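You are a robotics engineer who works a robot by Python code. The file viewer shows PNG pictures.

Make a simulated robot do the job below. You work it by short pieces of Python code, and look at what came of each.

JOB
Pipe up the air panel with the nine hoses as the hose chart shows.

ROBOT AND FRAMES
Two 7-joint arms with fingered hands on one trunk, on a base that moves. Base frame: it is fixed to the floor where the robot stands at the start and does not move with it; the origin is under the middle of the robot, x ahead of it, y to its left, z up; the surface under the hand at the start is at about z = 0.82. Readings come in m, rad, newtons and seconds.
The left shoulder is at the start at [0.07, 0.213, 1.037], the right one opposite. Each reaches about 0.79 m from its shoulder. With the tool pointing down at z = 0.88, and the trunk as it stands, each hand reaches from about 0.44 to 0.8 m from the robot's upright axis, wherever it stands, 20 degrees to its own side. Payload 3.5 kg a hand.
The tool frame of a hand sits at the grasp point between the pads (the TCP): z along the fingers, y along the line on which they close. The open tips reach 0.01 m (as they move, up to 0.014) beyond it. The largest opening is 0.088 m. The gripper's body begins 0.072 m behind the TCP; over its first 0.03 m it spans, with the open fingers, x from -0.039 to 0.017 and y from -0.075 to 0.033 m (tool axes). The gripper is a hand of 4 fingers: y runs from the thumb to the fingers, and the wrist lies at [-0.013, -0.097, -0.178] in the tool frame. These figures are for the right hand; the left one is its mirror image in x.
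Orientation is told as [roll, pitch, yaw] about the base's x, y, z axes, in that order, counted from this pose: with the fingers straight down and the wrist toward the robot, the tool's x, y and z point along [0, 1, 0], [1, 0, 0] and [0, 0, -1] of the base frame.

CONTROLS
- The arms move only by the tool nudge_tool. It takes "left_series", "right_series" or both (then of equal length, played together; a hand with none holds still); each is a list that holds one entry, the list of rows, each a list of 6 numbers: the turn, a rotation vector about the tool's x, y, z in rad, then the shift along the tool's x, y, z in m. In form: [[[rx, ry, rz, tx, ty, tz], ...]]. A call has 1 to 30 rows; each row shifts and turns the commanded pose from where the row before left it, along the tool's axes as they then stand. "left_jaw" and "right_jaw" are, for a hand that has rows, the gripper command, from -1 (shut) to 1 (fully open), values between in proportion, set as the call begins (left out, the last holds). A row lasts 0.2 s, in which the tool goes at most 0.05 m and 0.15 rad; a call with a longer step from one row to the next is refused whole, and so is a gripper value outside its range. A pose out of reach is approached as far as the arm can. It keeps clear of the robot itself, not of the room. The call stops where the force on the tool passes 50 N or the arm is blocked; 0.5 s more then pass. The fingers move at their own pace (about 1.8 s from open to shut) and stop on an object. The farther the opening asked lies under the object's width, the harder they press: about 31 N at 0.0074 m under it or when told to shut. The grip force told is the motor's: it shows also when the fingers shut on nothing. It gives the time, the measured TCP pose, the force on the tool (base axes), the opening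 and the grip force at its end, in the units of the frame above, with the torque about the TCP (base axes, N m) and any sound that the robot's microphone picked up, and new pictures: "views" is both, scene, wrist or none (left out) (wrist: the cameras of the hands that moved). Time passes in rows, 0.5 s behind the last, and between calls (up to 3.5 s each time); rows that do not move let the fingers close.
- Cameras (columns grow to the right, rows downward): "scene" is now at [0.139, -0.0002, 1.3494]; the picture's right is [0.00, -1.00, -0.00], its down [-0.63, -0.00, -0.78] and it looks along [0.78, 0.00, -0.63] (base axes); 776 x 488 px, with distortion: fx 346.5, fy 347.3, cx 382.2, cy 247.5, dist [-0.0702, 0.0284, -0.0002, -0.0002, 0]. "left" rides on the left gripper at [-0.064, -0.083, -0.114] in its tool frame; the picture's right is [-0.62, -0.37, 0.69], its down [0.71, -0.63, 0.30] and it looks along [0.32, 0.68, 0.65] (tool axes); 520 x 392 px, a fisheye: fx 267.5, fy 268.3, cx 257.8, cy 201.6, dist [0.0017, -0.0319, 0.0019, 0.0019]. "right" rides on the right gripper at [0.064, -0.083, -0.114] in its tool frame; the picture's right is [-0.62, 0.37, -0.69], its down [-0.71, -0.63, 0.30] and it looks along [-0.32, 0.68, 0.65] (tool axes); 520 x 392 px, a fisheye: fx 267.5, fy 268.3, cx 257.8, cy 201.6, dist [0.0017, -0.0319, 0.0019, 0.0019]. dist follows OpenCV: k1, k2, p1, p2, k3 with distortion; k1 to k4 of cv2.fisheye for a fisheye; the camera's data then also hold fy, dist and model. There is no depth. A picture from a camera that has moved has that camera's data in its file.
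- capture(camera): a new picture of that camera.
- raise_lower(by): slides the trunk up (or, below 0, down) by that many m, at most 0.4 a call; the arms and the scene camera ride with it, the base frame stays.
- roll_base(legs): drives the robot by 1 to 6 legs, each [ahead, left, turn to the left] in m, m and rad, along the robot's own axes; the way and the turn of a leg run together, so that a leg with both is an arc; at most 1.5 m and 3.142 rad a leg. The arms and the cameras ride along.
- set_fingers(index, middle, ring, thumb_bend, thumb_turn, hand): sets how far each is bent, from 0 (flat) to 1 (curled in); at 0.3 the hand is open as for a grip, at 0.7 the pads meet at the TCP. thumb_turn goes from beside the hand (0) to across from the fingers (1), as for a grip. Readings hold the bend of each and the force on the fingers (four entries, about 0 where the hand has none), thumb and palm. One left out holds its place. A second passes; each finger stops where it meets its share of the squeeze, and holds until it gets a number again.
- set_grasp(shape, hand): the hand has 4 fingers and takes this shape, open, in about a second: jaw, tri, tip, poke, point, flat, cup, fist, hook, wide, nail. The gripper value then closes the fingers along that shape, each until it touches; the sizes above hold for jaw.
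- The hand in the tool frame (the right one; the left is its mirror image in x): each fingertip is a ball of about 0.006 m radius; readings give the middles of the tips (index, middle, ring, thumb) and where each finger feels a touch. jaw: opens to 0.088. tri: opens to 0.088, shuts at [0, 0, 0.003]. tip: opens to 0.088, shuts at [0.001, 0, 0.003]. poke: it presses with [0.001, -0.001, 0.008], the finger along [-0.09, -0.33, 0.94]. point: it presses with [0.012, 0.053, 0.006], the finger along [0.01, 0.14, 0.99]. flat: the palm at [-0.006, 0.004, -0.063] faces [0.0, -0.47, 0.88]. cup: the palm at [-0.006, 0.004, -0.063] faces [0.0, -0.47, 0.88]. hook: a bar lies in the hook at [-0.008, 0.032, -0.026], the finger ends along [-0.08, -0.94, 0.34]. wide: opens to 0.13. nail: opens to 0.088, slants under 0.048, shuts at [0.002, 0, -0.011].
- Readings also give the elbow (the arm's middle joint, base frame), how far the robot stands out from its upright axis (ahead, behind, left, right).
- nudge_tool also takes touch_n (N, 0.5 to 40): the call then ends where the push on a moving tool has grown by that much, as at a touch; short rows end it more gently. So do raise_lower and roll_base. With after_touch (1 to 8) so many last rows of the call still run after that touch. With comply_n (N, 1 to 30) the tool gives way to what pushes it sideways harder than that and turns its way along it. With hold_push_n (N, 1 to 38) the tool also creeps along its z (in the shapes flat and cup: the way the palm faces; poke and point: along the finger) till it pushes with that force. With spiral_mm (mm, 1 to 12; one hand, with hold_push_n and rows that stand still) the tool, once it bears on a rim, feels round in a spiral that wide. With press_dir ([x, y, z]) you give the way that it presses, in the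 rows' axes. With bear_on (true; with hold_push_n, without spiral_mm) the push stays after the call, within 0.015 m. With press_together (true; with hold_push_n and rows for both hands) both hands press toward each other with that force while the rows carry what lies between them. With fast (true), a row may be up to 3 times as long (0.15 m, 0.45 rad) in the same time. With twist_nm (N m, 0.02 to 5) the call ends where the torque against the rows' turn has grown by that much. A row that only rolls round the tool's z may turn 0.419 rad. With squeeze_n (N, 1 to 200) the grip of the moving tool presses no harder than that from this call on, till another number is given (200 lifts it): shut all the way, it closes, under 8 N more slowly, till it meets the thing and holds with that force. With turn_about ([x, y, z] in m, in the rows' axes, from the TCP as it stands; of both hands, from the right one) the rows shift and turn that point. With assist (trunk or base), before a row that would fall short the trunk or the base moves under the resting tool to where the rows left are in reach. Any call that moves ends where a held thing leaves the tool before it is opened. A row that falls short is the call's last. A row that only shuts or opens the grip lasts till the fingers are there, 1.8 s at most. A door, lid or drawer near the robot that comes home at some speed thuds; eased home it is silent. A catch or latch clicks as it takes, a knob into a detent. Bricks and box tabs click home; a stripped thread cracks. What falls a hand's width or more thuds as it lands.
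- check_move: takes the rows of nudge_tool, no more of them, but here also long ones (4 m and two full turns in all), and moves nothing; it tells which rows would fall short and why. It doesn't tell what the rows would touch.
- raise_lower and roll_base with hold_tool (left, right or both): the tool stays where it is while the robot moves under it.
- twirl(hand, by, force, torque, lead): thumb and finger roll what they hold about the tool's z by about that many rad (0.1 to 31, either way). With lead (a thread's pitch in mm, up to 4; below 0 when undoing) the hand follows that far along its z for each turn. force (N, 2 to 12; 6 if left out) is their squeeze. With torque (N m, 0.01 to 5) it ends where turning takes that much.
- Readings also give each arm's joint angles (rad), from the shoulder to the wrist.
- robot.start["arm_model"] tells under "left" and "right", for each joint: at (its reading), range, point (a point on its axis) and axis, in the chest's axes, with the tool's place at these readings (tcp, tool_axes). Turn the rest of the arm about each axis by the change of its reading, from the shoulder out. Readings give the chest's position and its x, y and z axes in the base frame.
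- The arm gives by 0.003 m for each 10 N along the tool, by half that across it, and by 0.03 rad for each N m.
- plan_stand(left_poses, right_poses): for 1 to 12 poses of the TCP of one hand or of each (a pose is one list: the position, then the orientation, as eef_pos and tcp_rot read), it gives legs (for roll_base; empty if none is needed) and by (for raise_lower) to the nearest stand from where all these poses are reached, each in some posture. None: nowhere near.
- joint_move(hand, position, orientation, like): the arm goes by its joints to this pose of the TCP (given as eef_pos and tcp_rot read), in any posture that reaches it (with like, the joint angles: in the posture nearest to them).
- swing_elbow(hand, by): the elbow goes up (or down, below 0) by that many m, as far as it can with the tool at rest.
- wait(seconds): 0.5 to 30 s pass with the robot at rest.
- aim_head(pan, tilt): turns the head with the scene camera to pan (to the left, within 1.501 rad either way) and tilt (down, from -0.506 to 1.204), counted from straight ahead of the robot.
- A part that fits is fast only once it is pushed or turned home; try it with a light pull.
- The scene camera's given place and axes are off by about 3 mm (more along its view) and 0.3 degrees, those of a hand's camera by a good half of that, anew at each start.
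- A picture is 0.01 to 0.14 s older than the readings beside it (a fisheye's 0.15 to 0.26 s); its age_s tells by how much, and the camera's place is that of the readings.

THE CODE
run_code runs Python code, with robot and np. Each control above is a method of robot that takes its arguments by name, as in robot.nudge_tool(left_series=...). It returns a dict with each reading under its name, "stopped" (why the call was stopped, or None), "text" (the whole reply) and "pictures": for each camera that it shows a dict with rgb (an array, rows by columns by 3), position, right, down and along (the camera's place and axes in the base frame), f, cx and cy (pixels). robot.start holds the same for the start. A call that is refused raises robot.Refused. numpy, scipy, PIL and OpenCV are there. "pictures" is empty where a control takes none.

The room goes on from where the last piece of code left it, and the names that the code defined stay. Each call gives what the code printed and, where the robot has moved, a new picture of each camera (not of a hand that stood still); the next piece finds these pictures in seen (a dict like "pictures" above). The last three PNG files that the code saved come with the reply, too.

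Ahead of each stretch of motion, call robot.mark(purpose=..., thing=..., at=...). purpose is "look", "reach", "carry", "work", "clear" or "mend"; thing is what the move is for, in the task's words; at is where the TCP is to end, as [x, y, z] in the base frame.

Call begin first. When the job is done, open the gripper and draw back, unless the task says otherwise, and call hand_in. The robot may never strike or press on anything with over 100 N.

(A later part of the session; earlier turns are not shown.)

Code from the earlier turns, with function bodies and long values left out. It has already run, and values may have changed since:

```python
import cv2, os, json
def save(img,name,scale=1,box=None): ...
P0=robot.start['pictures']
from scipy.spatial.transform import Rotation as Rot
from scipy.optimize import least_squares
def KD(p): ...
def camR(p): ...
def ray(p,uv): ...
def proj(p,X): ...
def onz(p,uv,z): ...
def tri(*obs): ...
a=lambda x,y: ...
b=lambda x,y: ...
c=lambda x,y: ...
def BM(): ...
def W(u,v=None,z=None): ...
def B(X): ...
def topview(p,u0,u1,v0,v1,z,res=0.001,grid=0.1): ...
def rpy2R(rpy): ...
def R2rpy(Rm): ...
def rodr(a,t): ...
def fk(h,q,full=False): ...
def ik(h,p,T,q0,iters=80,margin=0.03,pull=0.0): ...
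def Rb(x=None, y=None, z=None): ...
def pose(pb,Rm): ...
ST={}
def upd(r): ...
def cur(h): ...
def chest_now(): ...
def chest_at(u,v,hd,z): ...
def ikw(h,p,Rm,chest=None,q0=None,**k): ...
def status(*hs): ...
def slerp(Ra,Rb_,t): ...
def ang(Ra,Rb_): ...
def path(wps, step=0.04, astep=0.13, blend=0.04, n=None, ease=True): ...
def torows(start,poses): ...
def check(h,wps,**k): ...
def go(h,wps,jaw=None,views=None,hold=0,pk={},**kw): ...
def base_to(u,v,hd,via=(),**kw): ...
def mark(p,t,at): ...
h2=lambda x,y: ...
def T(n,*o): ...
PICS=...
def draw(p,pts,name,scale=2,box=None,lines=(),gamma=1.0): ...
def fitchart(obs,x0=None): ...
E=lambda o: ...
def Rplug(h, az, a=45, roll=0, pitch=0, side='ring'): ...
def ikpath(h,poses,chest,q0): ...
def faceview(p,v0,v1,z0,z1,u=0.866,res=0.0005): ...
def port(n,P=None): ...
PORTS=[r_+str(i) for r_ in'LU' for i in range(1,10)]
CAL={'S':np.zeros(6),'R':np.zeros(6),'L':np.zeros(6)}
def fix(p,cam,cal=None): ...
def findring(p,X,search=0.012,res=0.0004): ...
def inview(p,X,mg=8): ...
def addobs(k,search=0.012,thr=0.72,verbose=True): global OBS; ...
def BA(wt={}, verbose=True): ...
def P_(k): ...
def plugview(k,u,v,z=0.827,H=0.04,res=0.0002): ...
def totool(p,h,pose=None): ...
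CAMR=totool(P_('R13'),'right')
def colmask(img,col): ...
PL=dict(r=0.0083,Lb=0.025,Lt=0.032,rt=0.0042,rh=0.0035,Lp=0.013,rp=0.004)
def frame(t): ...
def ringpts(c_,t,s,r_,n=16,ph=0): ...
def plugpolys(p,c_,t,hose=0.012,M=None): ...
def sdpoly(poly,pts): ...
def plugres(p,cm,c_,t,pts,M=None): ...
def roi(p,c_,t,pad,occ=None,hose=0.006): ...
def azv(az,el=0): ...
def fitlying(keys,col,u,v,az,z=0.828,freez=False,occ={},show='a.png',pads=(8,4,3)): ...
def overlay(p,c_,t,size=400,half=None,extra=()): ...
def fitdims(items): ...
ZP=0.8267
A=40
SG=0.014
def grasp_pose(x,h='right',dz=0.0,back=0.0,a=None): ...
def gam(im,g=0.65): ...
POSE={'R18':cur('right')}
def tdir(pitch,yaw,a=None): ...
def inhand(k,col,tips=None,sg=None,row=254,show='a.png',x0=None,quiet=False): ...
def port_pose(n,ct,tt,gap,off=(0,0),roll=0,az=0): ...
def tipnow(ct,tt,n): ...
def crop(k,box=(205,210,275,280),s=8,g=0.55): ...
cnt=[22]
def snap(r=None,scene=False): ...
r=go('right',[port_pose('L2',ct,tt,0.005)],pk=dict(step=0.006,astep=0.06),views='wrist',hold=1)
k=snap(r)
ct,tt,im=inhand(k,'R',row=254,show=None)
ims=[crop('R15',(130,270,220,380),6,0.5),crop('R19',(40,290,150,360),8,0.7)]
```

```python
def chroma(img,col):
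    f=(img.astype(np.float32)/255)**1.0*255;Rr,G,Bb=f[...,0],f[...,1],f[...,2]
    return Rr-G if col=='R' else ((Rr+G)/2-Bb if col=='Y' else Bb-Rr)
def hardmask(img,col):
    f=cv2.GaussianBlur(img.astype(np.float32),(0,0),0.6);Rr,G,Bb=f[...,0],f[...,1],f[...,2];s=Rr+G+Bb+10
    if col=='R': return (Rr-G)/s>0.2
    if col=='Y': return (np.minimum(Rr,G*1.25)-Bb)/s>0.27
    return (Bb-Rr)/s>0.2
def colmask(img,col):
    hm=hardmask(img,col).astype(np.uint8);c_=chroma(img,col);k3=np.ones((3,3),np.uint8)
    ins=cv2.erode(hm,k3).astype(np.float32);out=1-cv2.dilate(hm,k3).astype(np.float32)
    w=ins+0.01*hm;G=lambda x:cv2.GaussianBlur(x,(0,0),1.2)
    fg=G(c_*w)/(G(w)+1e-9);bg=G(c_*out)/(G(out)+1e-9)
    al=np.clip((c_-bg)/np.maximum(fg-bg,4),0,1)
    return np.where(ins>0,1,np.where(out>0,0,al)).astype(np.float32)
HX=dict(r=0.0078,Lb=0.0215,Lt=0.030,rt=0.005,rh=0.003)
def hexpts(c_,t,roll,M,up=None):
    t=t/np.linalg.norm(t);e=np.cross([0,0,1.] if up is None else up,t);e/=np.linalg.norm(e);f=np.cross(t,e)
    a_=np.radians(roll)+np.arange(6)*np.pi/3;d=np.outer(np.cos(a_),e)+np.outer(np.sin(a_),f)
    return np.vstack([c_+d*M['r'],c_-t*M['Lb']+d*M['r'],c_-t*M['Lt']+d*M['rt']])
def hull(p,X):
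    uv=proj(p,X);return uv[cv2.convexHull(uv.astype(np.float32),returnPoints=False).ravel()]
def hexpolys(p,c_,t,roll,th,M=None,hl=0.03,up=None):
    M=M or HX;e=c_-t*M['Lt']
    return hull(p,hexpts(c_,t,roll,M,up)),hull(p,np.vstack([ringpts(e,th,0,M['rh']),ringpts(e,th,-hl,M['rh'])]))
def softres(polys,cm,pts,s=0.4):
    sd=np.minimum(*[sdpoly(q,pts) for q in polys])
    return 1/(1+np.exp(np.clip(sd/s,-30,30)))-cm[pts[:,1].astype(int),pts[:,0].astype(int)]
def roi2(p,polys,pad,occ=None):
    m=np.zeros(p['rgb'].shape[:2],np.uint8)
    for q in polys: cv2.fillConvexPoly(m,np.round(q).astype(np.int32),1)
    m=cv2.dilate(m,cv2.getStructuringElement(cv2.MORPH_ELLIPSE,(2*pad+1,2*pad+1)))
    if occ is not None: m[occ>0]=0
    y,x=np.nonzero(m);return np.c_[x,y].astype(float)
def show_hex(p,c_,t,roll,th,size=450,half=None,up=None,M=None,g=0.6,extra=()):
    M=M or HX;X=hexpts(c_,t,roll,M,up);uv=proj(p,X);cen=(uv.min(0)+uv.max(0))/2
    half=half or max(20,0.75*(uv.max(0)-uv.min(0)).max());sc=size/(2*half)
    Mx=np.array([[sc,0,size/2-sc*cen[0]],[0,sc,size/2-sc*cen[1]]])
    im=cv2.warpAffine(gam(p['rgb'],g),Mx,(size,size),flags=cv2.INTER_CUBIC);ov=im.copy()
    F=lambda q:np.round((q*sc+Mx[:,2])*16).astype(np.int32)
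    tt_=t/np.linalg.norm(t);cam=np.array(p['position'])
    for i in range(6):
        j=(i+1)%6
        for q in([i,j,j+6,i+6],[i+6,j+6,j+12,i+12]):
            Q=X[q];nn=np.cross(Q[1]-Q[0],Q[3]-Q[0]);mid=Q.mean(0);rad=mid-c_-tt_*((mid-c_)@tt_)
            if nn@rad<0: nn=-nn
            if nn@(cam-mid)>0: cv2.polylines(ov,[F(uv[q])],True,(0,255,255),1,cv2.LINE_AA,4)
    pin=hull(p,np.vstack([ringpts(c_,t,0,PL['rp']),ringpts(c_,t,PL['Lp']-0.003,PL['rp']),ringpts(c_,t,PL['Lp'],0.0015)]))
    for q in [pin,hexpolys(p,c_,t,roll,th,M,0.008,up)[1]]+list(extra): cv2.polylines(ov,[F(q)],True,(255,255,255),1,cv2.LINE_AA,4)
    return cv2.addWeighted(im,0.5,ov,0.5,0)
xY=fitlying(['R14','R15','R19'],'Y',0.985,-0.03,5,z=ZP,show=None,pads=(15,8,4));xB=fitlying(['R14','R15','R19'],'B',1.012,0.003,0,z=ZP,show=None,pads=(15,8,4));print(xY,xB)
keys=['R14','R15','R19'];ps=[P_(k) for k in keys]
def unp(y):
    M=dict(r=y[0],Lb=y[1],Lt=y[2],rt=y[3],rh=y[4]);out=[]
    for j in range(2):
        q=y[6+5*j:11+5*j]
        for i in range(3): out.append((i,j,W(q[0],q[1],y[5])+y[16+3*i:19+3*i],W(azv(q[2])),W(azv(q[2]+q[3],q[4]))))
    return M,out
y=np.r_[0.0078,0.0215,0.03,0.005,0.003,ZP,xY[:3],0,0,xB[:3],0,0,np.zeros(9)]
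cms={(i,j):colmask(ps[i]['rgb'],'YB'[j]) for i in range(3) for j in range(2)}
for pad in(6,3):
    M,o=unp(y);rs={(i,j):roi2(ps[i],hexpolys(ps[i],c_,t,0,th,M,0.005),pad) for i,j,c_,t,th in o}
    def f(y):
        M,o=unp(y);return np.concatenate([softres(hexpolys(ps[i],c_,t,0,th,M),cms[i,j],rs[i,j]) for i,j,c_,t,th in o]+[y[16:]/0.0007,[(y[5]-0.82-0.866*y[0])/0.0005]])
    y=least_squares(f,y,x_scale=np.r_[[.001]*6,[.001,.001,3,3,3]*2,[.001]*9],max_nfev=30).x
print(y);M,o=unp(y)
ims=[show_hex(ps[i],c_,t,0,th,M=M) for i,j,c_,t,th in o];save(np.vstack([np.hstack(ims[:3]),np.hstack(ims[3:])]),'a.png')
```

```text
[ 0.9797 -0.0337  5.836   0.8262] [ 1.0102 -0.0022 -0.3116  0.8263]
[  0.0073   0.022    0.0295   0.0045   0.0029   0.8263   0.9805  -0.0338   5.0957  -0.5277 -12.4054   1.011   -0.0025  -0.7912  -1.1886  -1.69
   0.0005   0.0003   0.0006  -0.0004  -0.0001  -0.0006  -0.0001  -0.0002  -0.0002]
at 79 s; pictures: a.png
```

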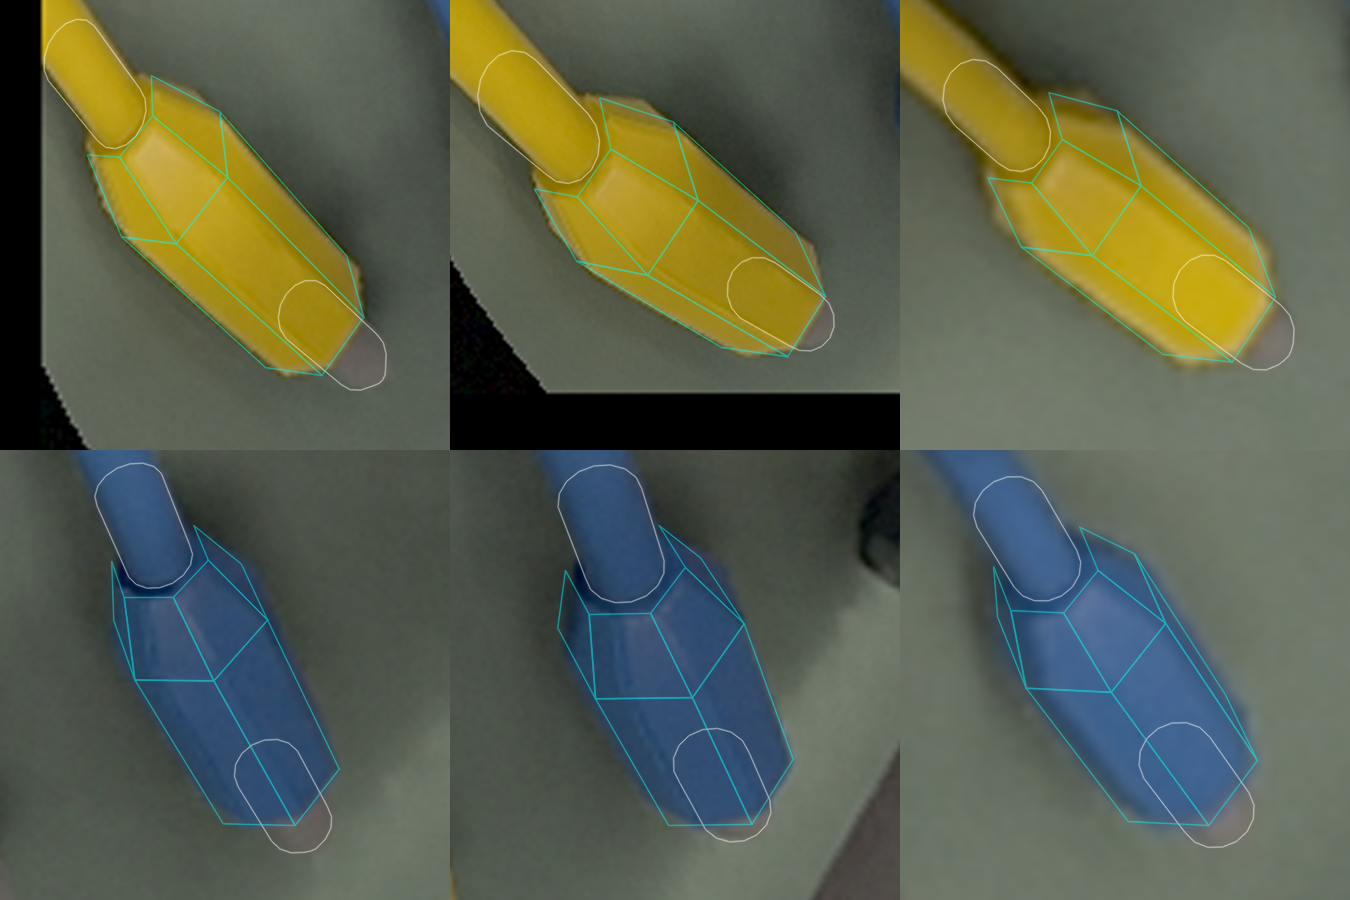

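```python
def hexpts(c_,t,roll,M,up=None):
    t=t/np.linalg.norm(t);e=np.cross([0,0,1.] if up is None else up,t);e/=np.linalg.norm(e);f=np.cross(t,e)
    a_=np.radians(roll+22.5)+np.arange(8)*np.pi/4;d=np.outer(np.cos(a_),e)+np.outer(np.sin(a_),f)
    return np.vstack([c_+d*M['r'],c_-t*M['Lb']+d*M['r'],c_-t*M['Lt']+d*M['rt']])
def show_hex(p,c_,t,roll,th,size=450,half=None,up=None,M=None,g=0.6,extra=()):
    M=M or HX;X=hexpts(c_,t,roll,M,up);uv=proj(p,X);cen=(uv.min(0)+uv.max(0))/2
    half=half or max(20,0.75*(uv.max(0)-uv.min(0)).max());sc=size/(2*half)
    Mx=np.array([[sc,0,size/2-sc*cen[0]],[0,sc,size/2-sc*cen[1]]])
    im=cv2.warpAffine(gam(p['rgb'],g),Mx,(size,size),flags=cv2.INTER_CUBIC);ov=im.copy()
    F=lambda q:np.round((q*sc+Mx[:,2])*16).astype(np.int32)
    tt_=t/np.linalg.norm(t);cam=np.array(p['position'])
    for i in range(8):
        j=(i+1)%8
        for q in([i,j,j+8,i+8],[i+8,j+8,j+16,i+16]):
            Q=X[q];nn=np.cross(Q[1]-Q[0],Q[3]-Q[0]);mid=Q.mean(0);rad=mid-c_-tt_*((mid-c_)@tt_)
            if nn@rad<0: nn=-nn
            if nn@(cam-mid)>0: cv2.polylines(ov,[F(uv[q])],True,(0,255,255),1,cv2.LINE_AA,4)
    pin=hull(p,np.vstack([ringpts(c_,t,0,PL['rp']),ringpts(c_,t,PL['Lp']-0.003,PL['rp']),ringpts(c_,t,PL['Lp'],0.0015)]))
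    for q in [pin,hexpolys(p,c_,t,roll,th,M,0.008,up)[1]]+list(extra): cv2.polylines(ov,[F(q)],True,(255,255,255),1,cv2.LINE_AA,4)
    return cv2.addWeighted(im,0.55,ov,0.45,0)
for pad in(3,):
    M,o=unp(y);rs={(i,j):roi2(ps[i],hexpolys(ps[i],c_,t,0,th,M,0.005),pad) for i,j,c_,t,th in o}
    def f(y):
        M,o=unp(y);return np.concatenate([softres(hexpolys(ps[i],c_,t,0,th,M),cms[i,j],rs[i,j]) for i,j,c_,t,th in o]+[y[16:]/0.0007,[(y[5]-0.82-0.924*y[0])/0.0005]])
    y=least_squares(f,y,x_scale=np.r_[[.001]*6,[.001,.001,3,3,3]*2,[.001]*9],max_nfev=30).x
print(np.round(y[:6],5),y[6:]);M,o=unp(y)
ims=[show_hex(ps[i],c_,t,0,th,M=M) for i,j,c_,t,th in o];save(np.vstack([np.hstack(ims[:3]),np.hstack(ims[3:])]),'a.png')
```

```text
[0.0073 0.0219 0.0288 0.004  0.0029 0.8267] [  0.9793  -0.0338   5.5129  -1.8977 -17.5431   1.0096  -0.0027  -1.008   -2.5742   4.5288   0.0005   0.0003   0.0006  -0.0004   0.      -0.0006
  -0.0001  -0.0003  -0.0001]
at 79 s; pictures: a.png
```

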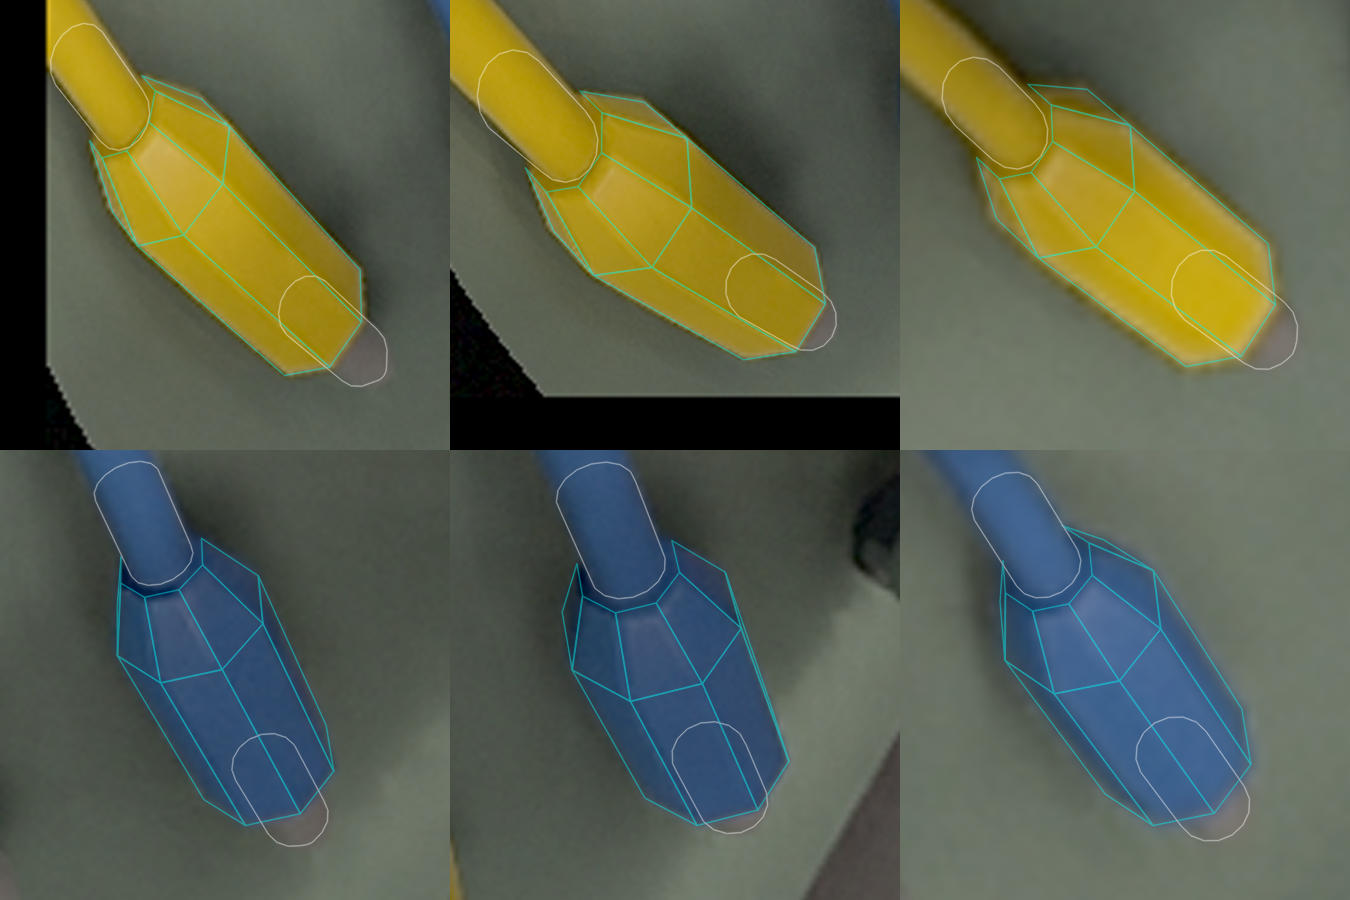

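```python
HX=dict(r=0.0073,Lb=0.0219,Lt=0.0288,rt=0.004,rh=0.0029);PL['rp']=0.0032
CAMR=totool(P_('R13'),'right',pose=(W(0.8334,-0.0168,0.9489),None)) if 0 else CAMR
def thumbocc(hm):
    occ=np.zeros(hm.shape,np.uint8);x0,x1,y0,y1=212,262,225,275
    sub=hm[y0:y1,x0:x1].astype(np.uint8);n,lab,st,_=cv2.connectedComponentsWithStats(sub)
    big=lab==(1+np.argmax(st[1:,4]));cols=np.nonzero(big.any(0))[0]
    rb=np.array([np.nonzero(big[:,c_])[0].max() for c_ in cols])+y0
    good=rb>=rb.max()-8;gc=cols[good]+x0;gr=rb[good]
    prof=np.interp(np.arange(hm.shape[1]),gc[1:-1],gr[1:-1])
    prof=np.minimum.reduce([np.roll(prof,s) for s in(-1,0,1)])
    occ[np.arange(hm.shape[0])[:,None]>=prof[None]-0.5]=1;return occ
UPT=np.array([-np.sin(np.radians(A)),0,-np.cos(np.radians(A))])
def inhand(k,col,tips=None,sg=None,sig=(12,8,0.0008,0.002,0.001),quiet=False,x0=None,mid=None):
    p=dict(CAMR);p['rgb']=PICS[k]['rgb'];cm=colmask(p['rgb'],col);occ=thumbocc(hardmask(p['rgb'],col))
    tips=np.array(tips if tips is not None else ST['right_fingertips']);sg=sg or SG
    mid=(tips[0]+tips[3])/2 if mid is None else mid
    def geo(x):
        t=tdir(x[0],x[1]);w=np.cross([0,1.,0],t);w/=np.linalg.norm(w)
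        return mid+np.array([0,x[2],0])+w*x[3]+t*x[4],t,x[5],tdir(x[0]+x[6],x[1]+x[7])
    best=None
    for st in ([x0] if x0 is not None else [[0,0,0,0.002,sg,0,0,0],[-8,10,0,0.002,sg,0,-5,5]]):
        x=np.array(st,float)
        for pad in(6,3,3):
            pts=roi2(p,hexpolys(p,*geo(x),hl=0.008,up=UPT),pad,occ)
            f=lambda x:np.r_[softres(hexpolys(p,*geo(x),up=UPT),cm,pts)/0.3,x[0]/sig[0],x[1]/sig[1],x[2]/sig[2],(x[3]-0.0015)/sig[3],(x[4]-sg)/sig[4],x[5]/8,x[6]/8,x[7]/8]
            s=least_squares(f,x,x_scale=[3,3,.001,.001,.001,5,5,5],max_nfev=25);x=s.x
        if best is None or s.cost<best.cost: best=s
    x=best.x;c_,t,ro,th=geo(x);sd=np.sqrt(np.diag(np.linalg.inv(best.jac.T@best.jac)))
    if not quiet: print(k,'pitch %.1f yaw %.1f dy %.1f dw %.1f s %.1f roll %.0f hose %.0f %.0f'%(x[0],x[1],*(x[2:5]*1000),*x[5:]),'cost %.0f'%best.cost,'sd',np.round(sd[:2],1),'tip',np.round(1000*(c_+t*PL['Lp']),1))
    global LASTX;LASTX=x
    return c_,t,show_hex(p,c_,t,ro,th,half=30,up=UPT)
m0=np.array([0.0004,-0.002,0.003])
ims=[inhand(k,'R',mid=m0,sg=0.0145)[2] for k in('R18','R19','R20','R21','R22','R23')]
save(np.vstack([np.hstack(ims[:3]),np.hstack(ims[3:])]),'a.png')
for k in('R18','R19','R20','R21','R22','R23'): inhand(k,'R',mid=m0,sg=0.0145,sig=(30,30,0.003,0.005,0.003))
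```

```text
R18 pitch 1.6 yaw -1.8 dy 0.3 dw 1.6 s 13.3 roll -3 hose 1 6 cost 20 sd [1.2 2. ] tip [-18.2  -2.5  21.6]
R19 pitch -1.5 yaw 3.3 dy 1.4 dw 3.2 s 14.8 roll -6 hose -4 4 cost 29 sd [0.8 1.2] tip [-19.3   1.   22.8]
R20 pitch -7.0 yaw -2.3 dy 0.6 dw 2.4 s 14.1 roll -3 hose -9 2 cost 24 sd [1.4 1.9] tip [-20.9  -2.5  19.8]
R21 pitch -5.3 yaw 8.5 dy 0.7 dw 1.6 s 13.5 roll 1 hose -10 1 cost 24 sd [1.4 1.6] tip [-20.2   2.6  19.2]
R22 pitch -2.0 yaw 11.5 dy 1.0 dw 2.3 s 12.8 roll -11 hose -7 4 cost 26 sd [0.7 0.8] tip [-18.1   4.1  20.4]
R23 pitch -9.4 yaw 7.4 dy 0.8 dw 2.2 s 13.7 roll 4 hose -6 11 cost 30 sd [1.5 1.6] tip [-21.3   2.3  18.4]
R18 pitch 2.8 yaw 0.1 dy 0.1 dw 1.5 s 12.8 roll -3 hose -0 4 cost 19 sd [1.3 2.3] tip [-17.5  -1.8  21.6]
R19 pitch -1.9 yaw 3.4 dy 2.5 dw 3.9 s 16.2 roll -6 hose -4 4 cost 26 sd [1.4 1.8] tip [-20.1   2.3  24. ]
R20 pitch -6.8 yaw -2.0 dy 1.0 dw 2.7 s 14.4 roll -4 hose -8 2 cost 23 sd [1.5 2.3] tip [-21.   -1.9  20.3]
R21 pitch -4.2 yaw 9.8 dy 0.9 dw 1.8 s 13.4 roll 0 hose -10 -0 cost 22 sd [1.5 1.7] tip [-19.7   3.4  19.6]
R22 pitch -1.5 yaw 12.0 dy 0.7 dw 2.0 s 12.1 roll -10 hose -8 3 cost 23 sd [0.8 0.8] tip [-17.6   4.   19.9]
R23 pitch -7.6 yaw 9.7 dy 2.3 dw 3.6 s 15.1 roll 5 hose -4 10 cost 28 sd [1.5 1.6] tip [-21.    5.   20.9]
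at 79 s; pictures: a.png
```

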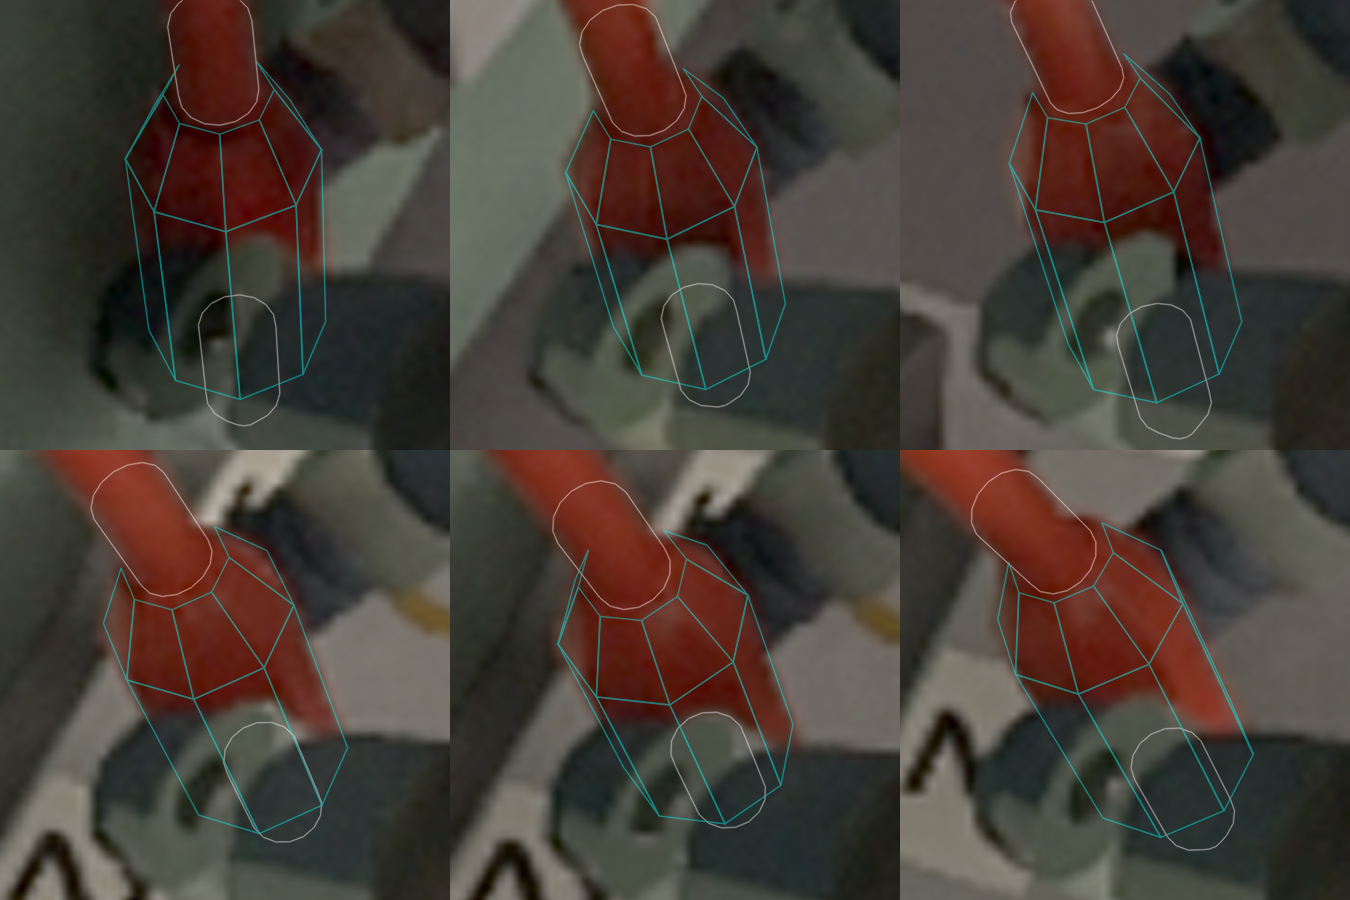

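```python
def ringoff(k,search=0.005,thr=0.6):
    p=P_(k);ds=[];ws=[]
    for n in PORTS:
        X=port(n)
        if not inview(p,W(X),15): continue
        d=B(p['position'])-X;dist=np.linalg.norm(d)
        if -d[0]/dist<0.35 or dist>0.3: continue
        Y,s=findring(p,X,search)
        if s>thr: ds.append((n,Y-X));ws.append(1/dist**4)
    if not ds: return np.zeros(3),[]
    return np.average([d for _,d in ds],axis=0,weights=ws),[(n,np.round(d[1:]*1000,1).tolist()) for n,d in ds]
def tiprel(k,ct,tt,n,use=True):
    p,Rm=POSE[k];off,l=ringoff(k);d=B(Rm@tt);e=B(p+Rm@(ct+tt*PL['Lp']))-port(n)-(off if use else 0)
    print('tip rel',n,np.round(e*1000,1),'az %.1f el %.1f'%(np.degrees(np.arctan2(d[1],d[0])),np.degrees(np.arcsin(d[2]))),l);return e
ct,tt,im=inhand('R23','R',mid=m0,sg=0.0145);e=tiprel('R23',ct,tt,'L2')
print(CAMR['position'],totool(P_('R23'),'right',POSE['R23'])['position'],totool(P_('R21'),'right',POSE['R21'])['position'])
```

```text
R23 pitch -9.4 yaw 7.4 dy 0.8 dw 2.2 s 13.7 roll 4 hose -6 11 cost 30 sd [1.5 1.6] tip [-21.3   2.3  18.4]
tip rel L2 [-6.  -2.   1.1] az -4.3 el 4.0 [('L3', [-1.0, 1.5])]
[ 0.0648 -0.0835 -0.1129] [ 0.0633 -0.0835 -0.1149] [ 0.064  -0.0822 -0.1144]
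at 79 s; pictures: none, as the robot has not moved
```

```python
cs=[totool(P_(k),'right',POSE[k]) for k in POSE]
print(np.array([c_['position'] for c_ in cs]))
CAMR=dict(cs[0]);CAMR['position']=np.array([0.064,-0.083,-0.114])+camR(cs[0])@CAL['R'][3:]
for kk in('right','down','along'): CAMR[kk]=np.mean([c_[kk] for c_ in cs],0)
print(CAMR['position'],np.mean([c_['position'] for c_ in cs],0),[np.round(np.degrees(ang(camR(c_),camR(CAMR))),2) for c_ in cs])
def campose(k):
    p=P_(k);Rm=camR(p)@camR(CAMR).T;return np.array(p['position'])-Rm@CAMR['position'],Rm
def tiprel(k,ct,tt,n,use=True):
    p,Rm=campose(k);off,l=ringoff(k);d=B(Rm@tt);e=B(p+Rm@(ct+tt*PL['Lp']))-port(n)-(off if use else 0)
    print('tip rel',n,np.round(e*1000,1),'az %.1f el %.1f'%(np.degrees(np.arctan2(d[1],d[0])),np.degrees(np.arcsin(d[2]))),l);return e
for k in('R18','R19','R20','R21','R22','R23'):
    ct,tt,im=inhand(k,'R',mid=m0,sg=0.0145)
    if k=='R18': p,Rm=campose(k);print(B(p+Rm@ct),B(Rm@tt))
    if k>'R20': e=tiprel(k,ct,tt,'L2')
```

```text
[[ 0.0643 -0.0828 -0.113 ]
 [ 0.0624 -0.0845 -0.1126]
 [ 0.064  -0.0825 -0.1139]
 [ 0.064  -0.0822 -0.1144]
 [ 0.064  -0.0822 -0.1144]
 [ 0.0633 -0.0835 -0.1149]]
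[ 0.0635 -0.0834 -0.1144] [ 0.0637 -0.0829 -0.1139] [np.float64(0.22), np.float64(0.19), np.float64(0.15), np.float64(0.18), np.float64(0.16), np.float64(0.08)]
R18 pitch 1.8 yaw -1.8 dy 0.4 dw 0.4 s 13.1 roll -4 hose 1 7 cost 20 sd [1.2 2. ] tip [-18.8  -2.5  20.7]
[1.0316 0.062  0.8262] [ 0.9957  0.0885 -0.0283]
R19 pitch -1.3 yaw 3.4 dy 1.5 dw 2.0 s 14.8 roll -6 hose -5 4 cost 29 sd [1.  1.5] tip [-20.    1.2  21.9]
R20 pitch -6.7 yaw -2.2 dy 0.7 dw 1.3 s 14.1 roll -4 hose -8 2 cost 24 sd [1.4 1.9] tip [-21.6  -2.4  18.9]
R21 pitch -5.0 yaw 8.6 dy 0.7 dw 0.4 s 13.5 roll 0 hose -9 1 cost 24 sd [1.4 1.6] tip [-20.8   2.7  18.4]
tip rel L2 [-14.    4.7  -0.4] az 7.1 el -2.2 [('L3', [-0.1, 0.1])]
R22 pitch -1.8 yaw 11.5 dy 1.0 dw 1.1 s 12.7 roll -11 hose -6 4 cost 26 sd [0.7 0.8] tip [-18.8   4.1  19.4]
tip rel L2 [-15.    6.2  -2.3] az 10.0 el -5.3 [('L3', [-0.0, 0.0])]
R23 pitch -8.6 yaw 8.0 dy 1.1 dw 1.3 s 14.0 roll 5 hose -6 11 cost 30 sd [1.5 1.6] tip [-21.7   2.8  18. ]
tip rel L2 [-5.8 -1.6  2.2] az -3.8 el 3.2 [('L3', [-1.0, 1.5])]
at 79 s; pictures: none, as the robot has not moved
```

```python
def snapavg(n=4):
    ps=[robot.capture(camera='right')['pictures']['right'] for i in range(n)]
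    cnt[0]+=1;k='R%d'%cnt[0];p=dict(ps[-1]);d=[float(np.abs(q['rgb'].astype(float)-p['rgb']).mean()) for q in ps]
    p['rgb']=np.round(np.mean([q['rgb'] for q in ps],0)).astype(np.uint8);PICS[k]=p;POSE[k]=cur('right');print(k,np.round(d,2),[q['age_s'] for q in ps],p['position']);return k
k=snapavg();print(PICS['R23']['position'])
ct,tt,im=inhand(k,'R',mid=m0,sg=0.0145);e=tiprel(k,ct,tt,'L2');save(np.hstack([im,crop(k)[:450]]),'a.png')
```

```text
R24 [1.92 4.25 2.22 0.  ] [0.175, 0.175, 0.175, 0.175] [0.7779 0.3614 0.9534]
[0.7779 0.3614 0.9534]
R24 pitch -9.5 yaw 7.3 dy 0.7 dw 0.9 s 13.7 roll -1 hose -7 10 cost 28 sd [1.5 1.5] tip [-22.    2.1  17.2]
tip rel L2 [-6.2 -2.2  3. ] az -4.4 el 4.1 [('L3', [-1.0, 1.5])]
at 79 s; pictures: a.png
```

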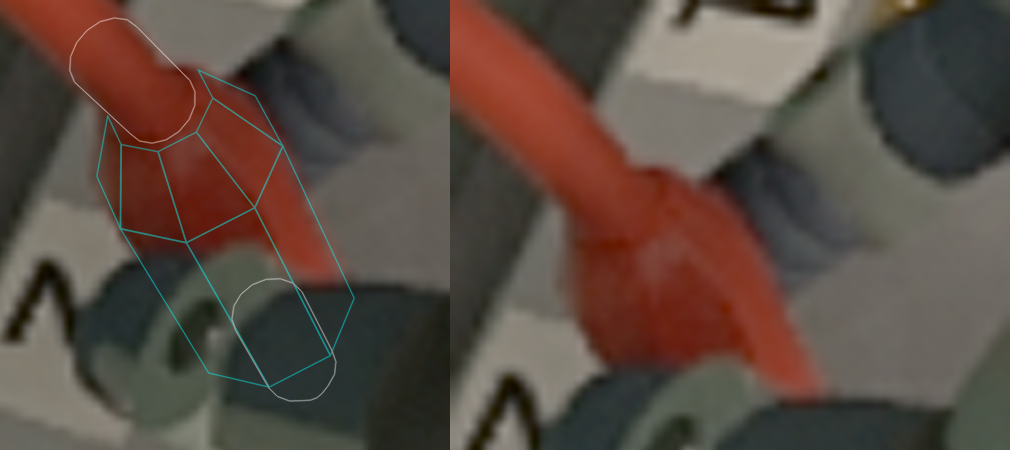

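```python
p,Rm=cur('right');p0=B(p)
r=go('right',[(p+W(0.002,0.001,-0.002),Rm),(p+W(0.018,0.001,-0.002),Rm)],pk=dict(step=0.002,blend=0.0005,ease=False),touch_n=3,views='wrist');status('right')
print('advance',B(cur('right')[0])-p0)
k=snap(r);ct,tt,im=inhand(k,'R',mid=m0,sg=0.0145);e=tiprel(k,ct,tt,'L2');save(np.hstack([im,crop(k)[:450]]),'a.png')
```

```text
STOPPED stopped in row 6 (right hand): the force on the tool changed by as much as was asked; the commanded pose now lies on the row's line, as far along as the tool got
t 81.1 stopped stopped in row 6 (right hand): the force on the tool changed by as much as was asked; the commanded pose now lies on the row's line, as far along as the tool got | base [0.1811 0.497 ] hd 30.5 chest z 1.1397
  right p [0.8388 0.5489 0.8925] F [-1.4 -0.2  0.3] T [-0.03  0.02  0.03] w 0.0053 g 15.3 ff [15.5, 0.0, 0.0, 0.0, 15.9, 0.1] 
    q [2.197, -0.03, -0.422, 1.812, -0.588, 0.417, -1.114] elbow [0.576  0.4756 1.2918]
  >> right joints allow a turn about the tool's z of: [4.363, -2.967]
  >> stopped in row 6 (right hand): the force on the tool changed by as much as was asked; the commanded pose now lies on the row's line, as far along as the tool got
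advance [ 0.0043  0.0004 -0.002 ]
R25 pitch -12.3 yaw 3.6 dy 1.0 dw 1.2 s 13.3 roll 4 hose -3 8 cost 21 sd [1.7 1.8] tip [-22.3   0.6  16.2]
tip rel L2 [-2.7 -3.4  2.3] az -8.1 el 7.0 [('L3', [-0.1, -1.2])]
at 81 s; pictures: scene, right, a.png
```

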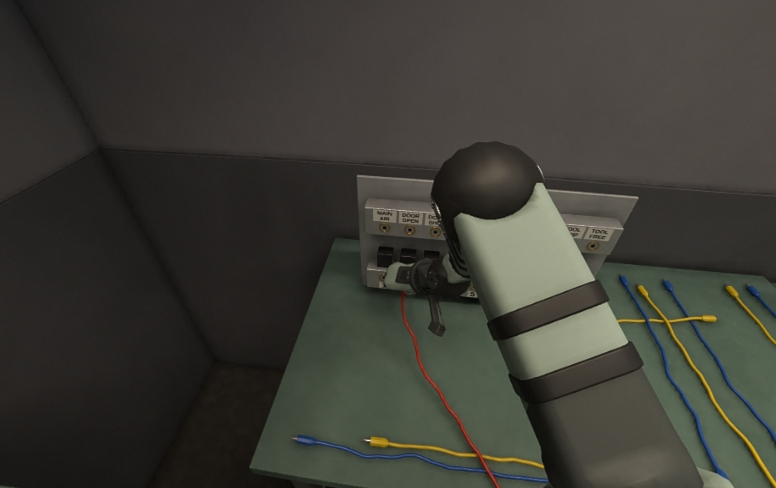

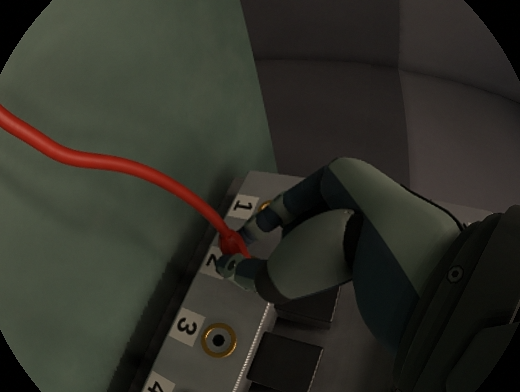

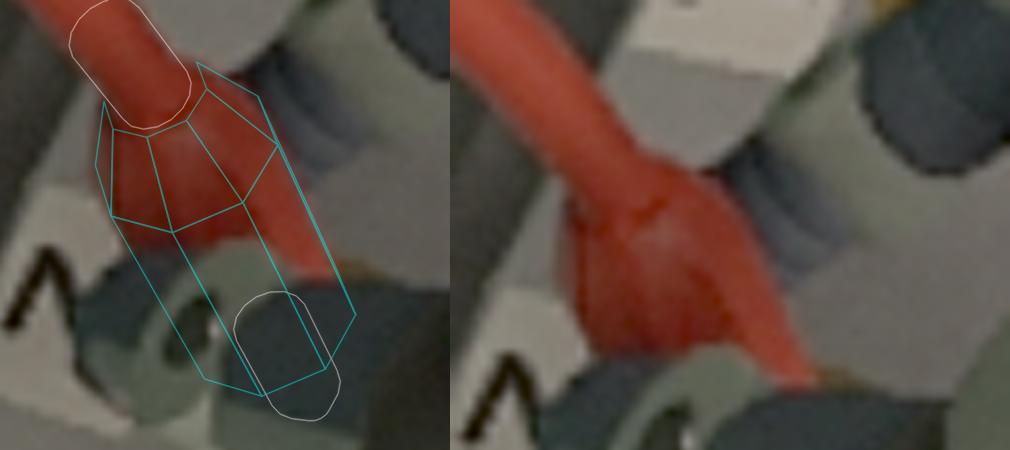

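```python
p,Rm=cur('right');p0=B(p)
r=go('right',[(p+W(-0.001,0.0015,-0.001),Rm)],pk=dict(n=1))
pd=cur('right')[1].T@W(1,0,0)
r=upd(robot.nudge_tool(right_series=[[[0.]*6]*3],hold_push_n=12,spiral_mm=5,press_dir=[float(v) for v in pd],views='wrist'));status('right')
print('advance',B(cur('right')[0])-p0,ST['right_fingertips'])
k=snap(r);ct,tt,im=inhand(k,'R',mid=m0,sg=0.0145);e=tiprel(k,ct,tt,'L2');save(np.hstack([im,crop(k)[:450]]),'a.png')
```

```text
t 98.9 stopped None | base [0.1811 0.497 ] hd 30.5 chest z 1.1394
  right p [0.8438 0.5574 0.8885] F [-5.8 -2.4 -0.4] T [-0.02  0.01 -0.07] w 0.0042 g 24.0 ff [22.6, 0.0, 0.0, 0.0, 25.7, 0.0] 
    q [2.178, -0.038, -0.405, 1.758, -0.557, 0.37, -1.061] elbow [0.5766 0.4809 1.2862]
  >> right joints allow a turn about the tool's z of: [4.712, -3.142]
  >> the right tool went since the first touch: [0.0026, 0.0047, -0.0018]
advance [ 0.005   0.0085 -0.004 ] [[0.0006, 0.0066, 0.0043], [-0.0077, -0.0019, -0.0486], [-0.0219, -0.0029, -0.0555], [0.0022, -0.0135, 0.0024]]
R26 pitch -13.1 yaw 0.5 dy 0.4 dw 1.7 s 12.2 roll 10 hose 4 5 cost 32 sd [1.8 1.9] tip [-21.4  -1.4  15.9]
tip rel L2 [ 2.   3.7 -2.8] az -11.3 el 6.6 [('L3', [-0.4, 0.5])]
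at 99 s; pictures: scene, right, a.png
```

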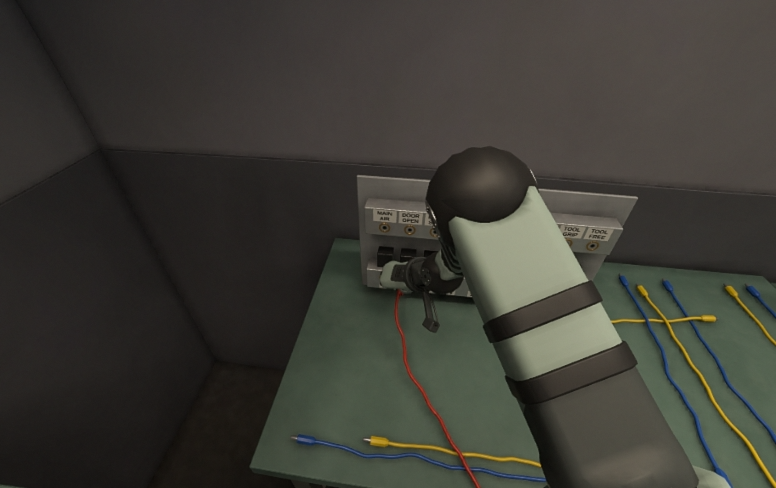

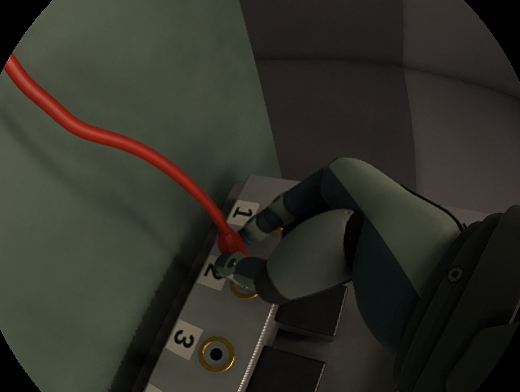

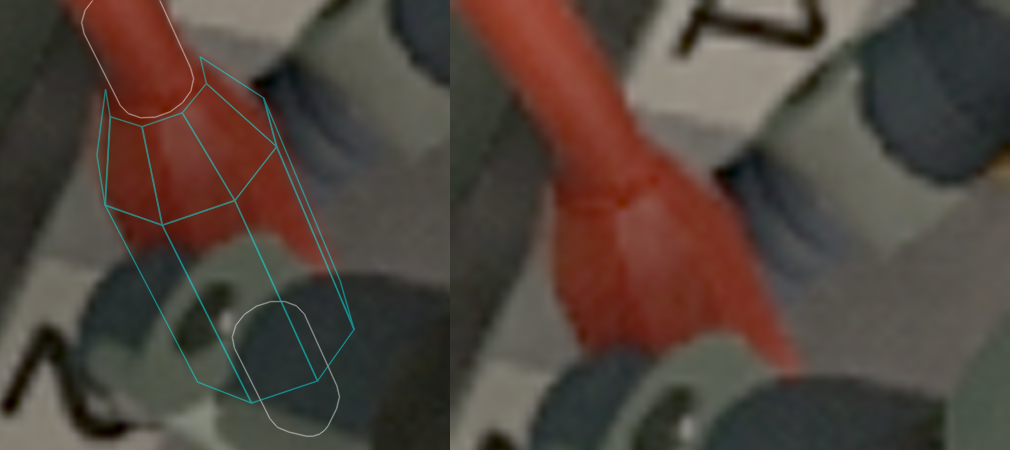

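```python
CAML=dict(totool(fix(P0['left'],'L'),'left',(np.array(robot.start['left_eef_pos']),rpy2R(robot.start['left_tcp_rot']))))
CAML['position']=np.array([-0.064,-0.083,-0.114])+camR(CAML)@CAL['L'][3:]
def obs_pose(cam,zaz=-35,tilt=0):
    z=azv(zaz);x=np.array([0,0,1.]);Rm=Rb(x=x,z=z)
    hdir=Rm@np.array([0,0.6,0.8]);ax=np.cross([0,0,1.],hdir);ax/=np.linalg.norm(ax)
    Rm=Rot.from_rotvec(ax*np.radians(tilt)).as_matrix()@Rm
    return W(cam)-Rm@CAML['position'],Rm
def camat(C,pose):
    q=dict(C);q['position']=pose[0]+pose[1]@C['position']
    for kk in('right','down','along'): q[kk]=pose[1]@np.array(C[kk])
    return q
for tilt in(0,10,20):
  for zaz in(-35,-45):
    op=obs_pose(np.array([0.795,0.548+0.24,0.955]),zaz,tilt)
    cc=camat(CAML,op);print(tilt,zaz,'tcp',B(op[0]),'px',[np.round(proj(cc,W(port(n)))) for n in('L1','L2','L4','L7')])
    for ch in[(0.2,0.5,8,1.14)]:
        q,e,el=ikw('left',*op,chest_at(*ch),[2.2,0.3,0.3,1.5,0.5,0.3,1.5],iters=200,pull=0.03);print('   ',np.round(q,2),round(e,4),el)
for hd in(0,8,15): print(ikw('right',*cur('right'),chest_at(0.2,0.52,hd,1.14),iters=200))
```

```text
0 -35 tcp [0.8414 0.6548 1.0203] px [array([414., 111.]), array([390., 109.]), array([361., 107.]), array([338., 107.])]
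    [ 1.26  0.57  1.93  1.01  0.47 -0.93  2.59] 0.0 [0.4695 0.8903 1.0693]
0 -45 tcp [0.8176 0.6487 1.0203] px [array([448., 143.]), array([425., 141.]), array([396., 140.]), array([374., 139.])]
    [ 1.34  0.49  1.87  0.82  0.73 -1.16  2.37] 0.0 [0.486  0.8723 1.0866]
10 -35 tcp [0.8443 0.646  0.9948] px [array([384., 146.]), array([360., 144.]), array([331., 143.]), array([308., 142.])]
    [ 1.35  0.55  1.77  1.    0.51 -0.86  2.6 ] 0.0 [0.4784 0.8849 1.0893]
10 -45 tcp [0.8189 0.6396 0.9948] px [array([418., 177.]), array([394., 176.]), array([365., 175.]), array([343., 174.])]
    [ 1.41  0.49  1.72  0.87  0.69 -1.08  2.43] 0.0 [0.4893 0.8714 1.1014]
20 -35 tcp [0.8457 0.6416 0.9681] px [array([353., 181.]), array([329., 179.]), array([300., 177.]), array([277., 176.])]
    [ 1.44  0.5   1.64  0.97  0.58 -0.8   2.59] 0.0 [0.4885 0.8741 1.1072]
20 -45 tcp [0.8196 0.635  0.9681] px [array([386., 211.]), array([362., 210.]), array([333., 209.]), array([311., 208.])]
    [ 1.48  0.47  1.57  0.89  0.69 -1.    2.45] 0.0 [0.4952 0.8644 1.1167]
(array([ 2.0191, -0.3714, -0.0033,  1.22  , -0.3874,  0.0471, -1.0157]), np.float64(5.646497851146634e-05), array([0.5276, 0.4143, 1.2341]))
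(array([ 2.0785, -0.3269, -0.1636,  1.4058, -0.4792,  0.1811, -0.9666]), np.float64(7.316326299001746e-06), array([0.5405, 0.4442, 1.2526]))
(array([ 2.1195, -0.2356, -0.235 ,  1.5539, -0.5109,  0.2625, -1.0061]), np.float64(3.6742332683099034e-06), array([0.5557, 0.4596, 1.2675]))
at 99 s; pictures: none, as the robot has not moved
```

```python
mark("mend","red hose into port 2",cur('right')[0]+W(-0.014,-0.005,0.002))
p,Rm=cur('right')
r=go('right',[(p+W(-0.014,-0.005,0.002),Rm)],pk=dict(step=0.008))
r=base_to(0.21,0.52,10,hold_tool='right');status('right','left')
OBSP=obs_pose(np.array([0.795,0.548+0.24,0.955]),-42,5)
pl,Rl=cur('left')
wps=[(W(0.74,0.72,1.16),slerp(Rl,OBSP[1],0.7)),(OBSP[0]+W(-0.02,0.01,0.04),OBSP[1]),OBSP]
t=check('left',wps);print(np.degrees(ang(Rl,OBSP[1])),B(OBSP[0]))
for p_,R_ in path([cur('left')]+wps): print(B(p_),B(p_+R_@CAML['position']),B(p_+R_@np.array([0.013,-0.097,-0.178])))
```

```text
t 103.7 stopped None | base [0.2186 0.5216] hd 10.5 chest z 1.139
  right p [0.8342 0.555  0.8918] F [ 0.2 -0.3 -0.8] T [-0.01 -0.    0.02] w 0.0048 g 11.4 ff [11.5, 0.0, 0.0, 0.1, 11.6, 0.0] 
    q [2.183, -0.335, -0.162, 1.628, -0.494, 0.297, -0.997] elbow [0.5476 0.458  1.2777]
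  left p [0.6834 0.8292 1.3257] F [-0.4 -0.3  0.3] T [-0.01  0.02  0.02] w 0.0875 g 0.1 ff [0.0, 0.1, 0.0, 0.0, 0.1, 0.1] 
    q [2.868, 0.222, 0.592, 1.079, 1.164, -0.923, -0.843] elbow [0.3402 0.8048 1.4105]
check left 24 every row is in reach
left fingertips at the last pose, as now bent (base frame): [[0.888, 0.459, 1.0], [0.888, 0.456, 1.014], [0.886, 0.457, 1.028], [0.965, 0.52, 1.01]]
154.87731845245378 [0.8259 0.645  1.0077]
[0.6853 0.8256 1.3201] [0.6083 0.7474 1.4303] [0.581  0.8217 1.4944]
[0.6891 0.8183 1.309 ] [0.5971 0.743  1.4093] [0.5715 0.8168 1.4747]
[0.6929 0.8109 1.2979] [0.587  0.7404 1.3873] [0.5631 0.8134 1.4542]
[0.6967 0.8036 1.2868] [0.5783 0.7395 1.3646] [0.5558 0.8115 1.433 ]
[0.7005 0.7963 1.2757] [0.5712 0.7401 1.3413] [0.5499 0.8111 1.4113]
[0.7043 0.789  1.2646] [0.5658 0.7423 1.3177] [0.5455 0.8119 1.3892]
[0.708  0.7817 1.2535] [0.5623 0.7458 1.2939] [0.5427 0.8139 1.367 ]
[0.7118 0.7744 1.2424] [0.5607 0.7504 1.2701] [0.5416 0.8169 1.3448]
[0.7156 0.767  1.2313] [0.5613 0.756  1.2465] [0.5424 0.8208 1.3228]
[0.7194 0.7597 1.2202] [0.564  0.7623 1.2234] [0.545  0.8254 1.3011]
[0.7232 0.7524 1.2091] [0.5689 0.7691 1.2009] [0.5495 0.8304 1.28  ]
[0.727  0.7451 1.198 ] [0.5759 0.7763 1.1793] [0.5559 0.8357 1.2595]
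[0.7308 0.7378 1.1869] [0.5849 0.7835 1.1586] [0.5642 0.8411 1.24  ]
[0.7346 0.7304 1.1758] [0.596  0.7906 1.139 ] [0.5742 0.8464 1.2213]
[0.7389 0.7229 1.1642] [0.6096 0.797  1.1202] [0.5864 0.8512 1.2033]
[0.7462 0.714  1.1496] [0.6277 0.8015 1.0998] [0.603  0.8541 1.1835]
[0.7562 0.704  1.1324] [0.6502 0.8041 1.0783] [0.6238 0.8551 1.1624]
[0.7665 0.6939 1.1149] [0.6743 0.8054 1.058 ] [0.6461 0.8552 1.1422]
[0.7768 0.6837 1.0973] [0.6996 0.8056 1.0392] [0.6694 0.8541 1.1235]
[0.7871 0.6736 1.0798] [0.7258 0.8043 1.0221] [0.6935 0.8519 1.1062]
[0.7974 0.6634 1.0622] [0.7526 0.8015 1.0066] [0.7182 0.8484 1.0903]
[0.8093 0.6537 1.0406] [0.7772 0.7963 0.9876] [0.7412 0.8427 1.0708]
[0.8207 0.6476 1.018 ] [0.7899 0.7906 0.9652] [0.7537 0.8369 1.0484]
[0.8259 0.645  1.0077] [0.795 0.788 0.955] [0.7588 0.8344 1.0382]
at 104 s; pictures: scene, right, left
```

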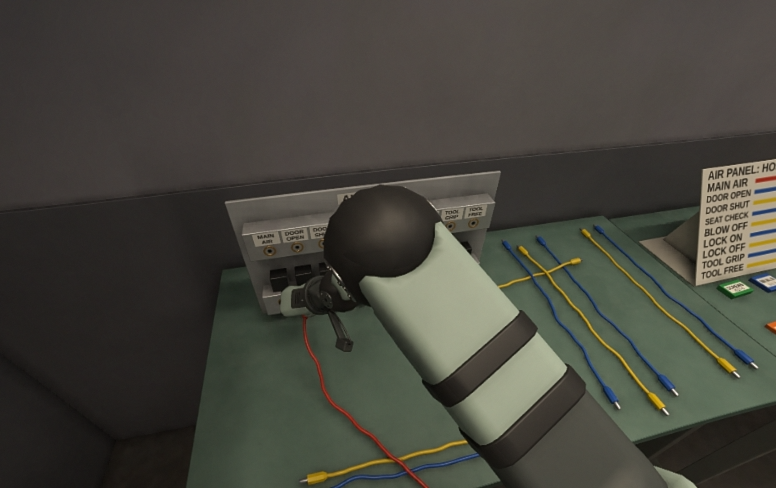

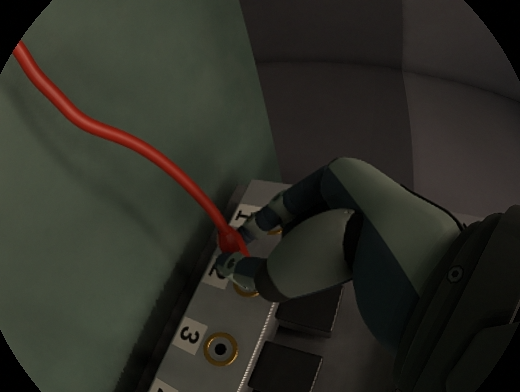

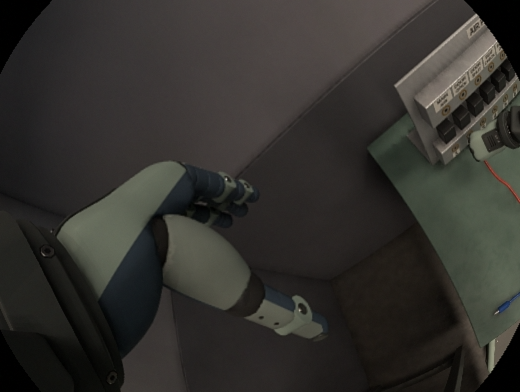

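```python
OBSP=obs_pose(np.array([0.79,0.548+0.24,0.955]),-42,5)
mark("look","red hose's pin at port 2",OBSP[0])
wps=[(W(0.74,0.72,1.16),slerp(Rl,OBSP[1],0.7)),(OBSP[0]+W(-0.02,0.01,0.04),OBSP[1]),OBSP]
r=go('left',wps,jaw=-0.9,views='both',hold=1);status('left','right')
def snap2():
    cnt[0]+=1;i=cnt[0]
    PICS['R%d'%i]=robot.capture(camera='right')['pictures']['right'];PICS['L%d'%i]=robot.capture(camera='left')['pictures']['left'];POSE['R%d'%i]=cur('right')
    return 'R%d'%i,'L%d'%i
kr,kl=snap2();uv=proj(P_(kl),W(port('L2')));print(uv)
x0,y0=int(uv[0])-60,int(uv[1])-50
save(crop(kl,(x0,y0,x0+120,y0+100),9,0.65),'a.png')
```

```text
t 109.9 stopped None | base [0.2186 0.5216] hd 10.5 chest z 1.1404
  left p [0.8219 0.6449 1.0065] F [ 0.4 -0.2 -0.5] T [ 0.03  0.02 -0.03] w 0.0027 g 0.0 ff [0.0, 0.0, 0.1, 0.0, 0.0, 0.0] 
    q [1.588, 0.466, 0.908, 1.045, -0.838, -0.862, -2.737] elbow [0.4949 0.8992 1.1297]
  right p [0.8344 0.555  0.8918] F [-0.1  0.2 -0.5] T [-0.01  0.07  0.04] w 0.0048 g 10.8 ff [11.4, 0.0, 0.1, 0.1, 11.6, 0.0] 
    q [2.183, -0.337, -0.162, 1.632, -0.494, 0.298, -0.998] elbow [0.5515 0.4567 1.277 ]
  >> left joints allow a turn about the tool's z of: [0.873, -3.665]
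[402.4656 154.5384]
at 110 s; pictures: scene, left, a.png
```

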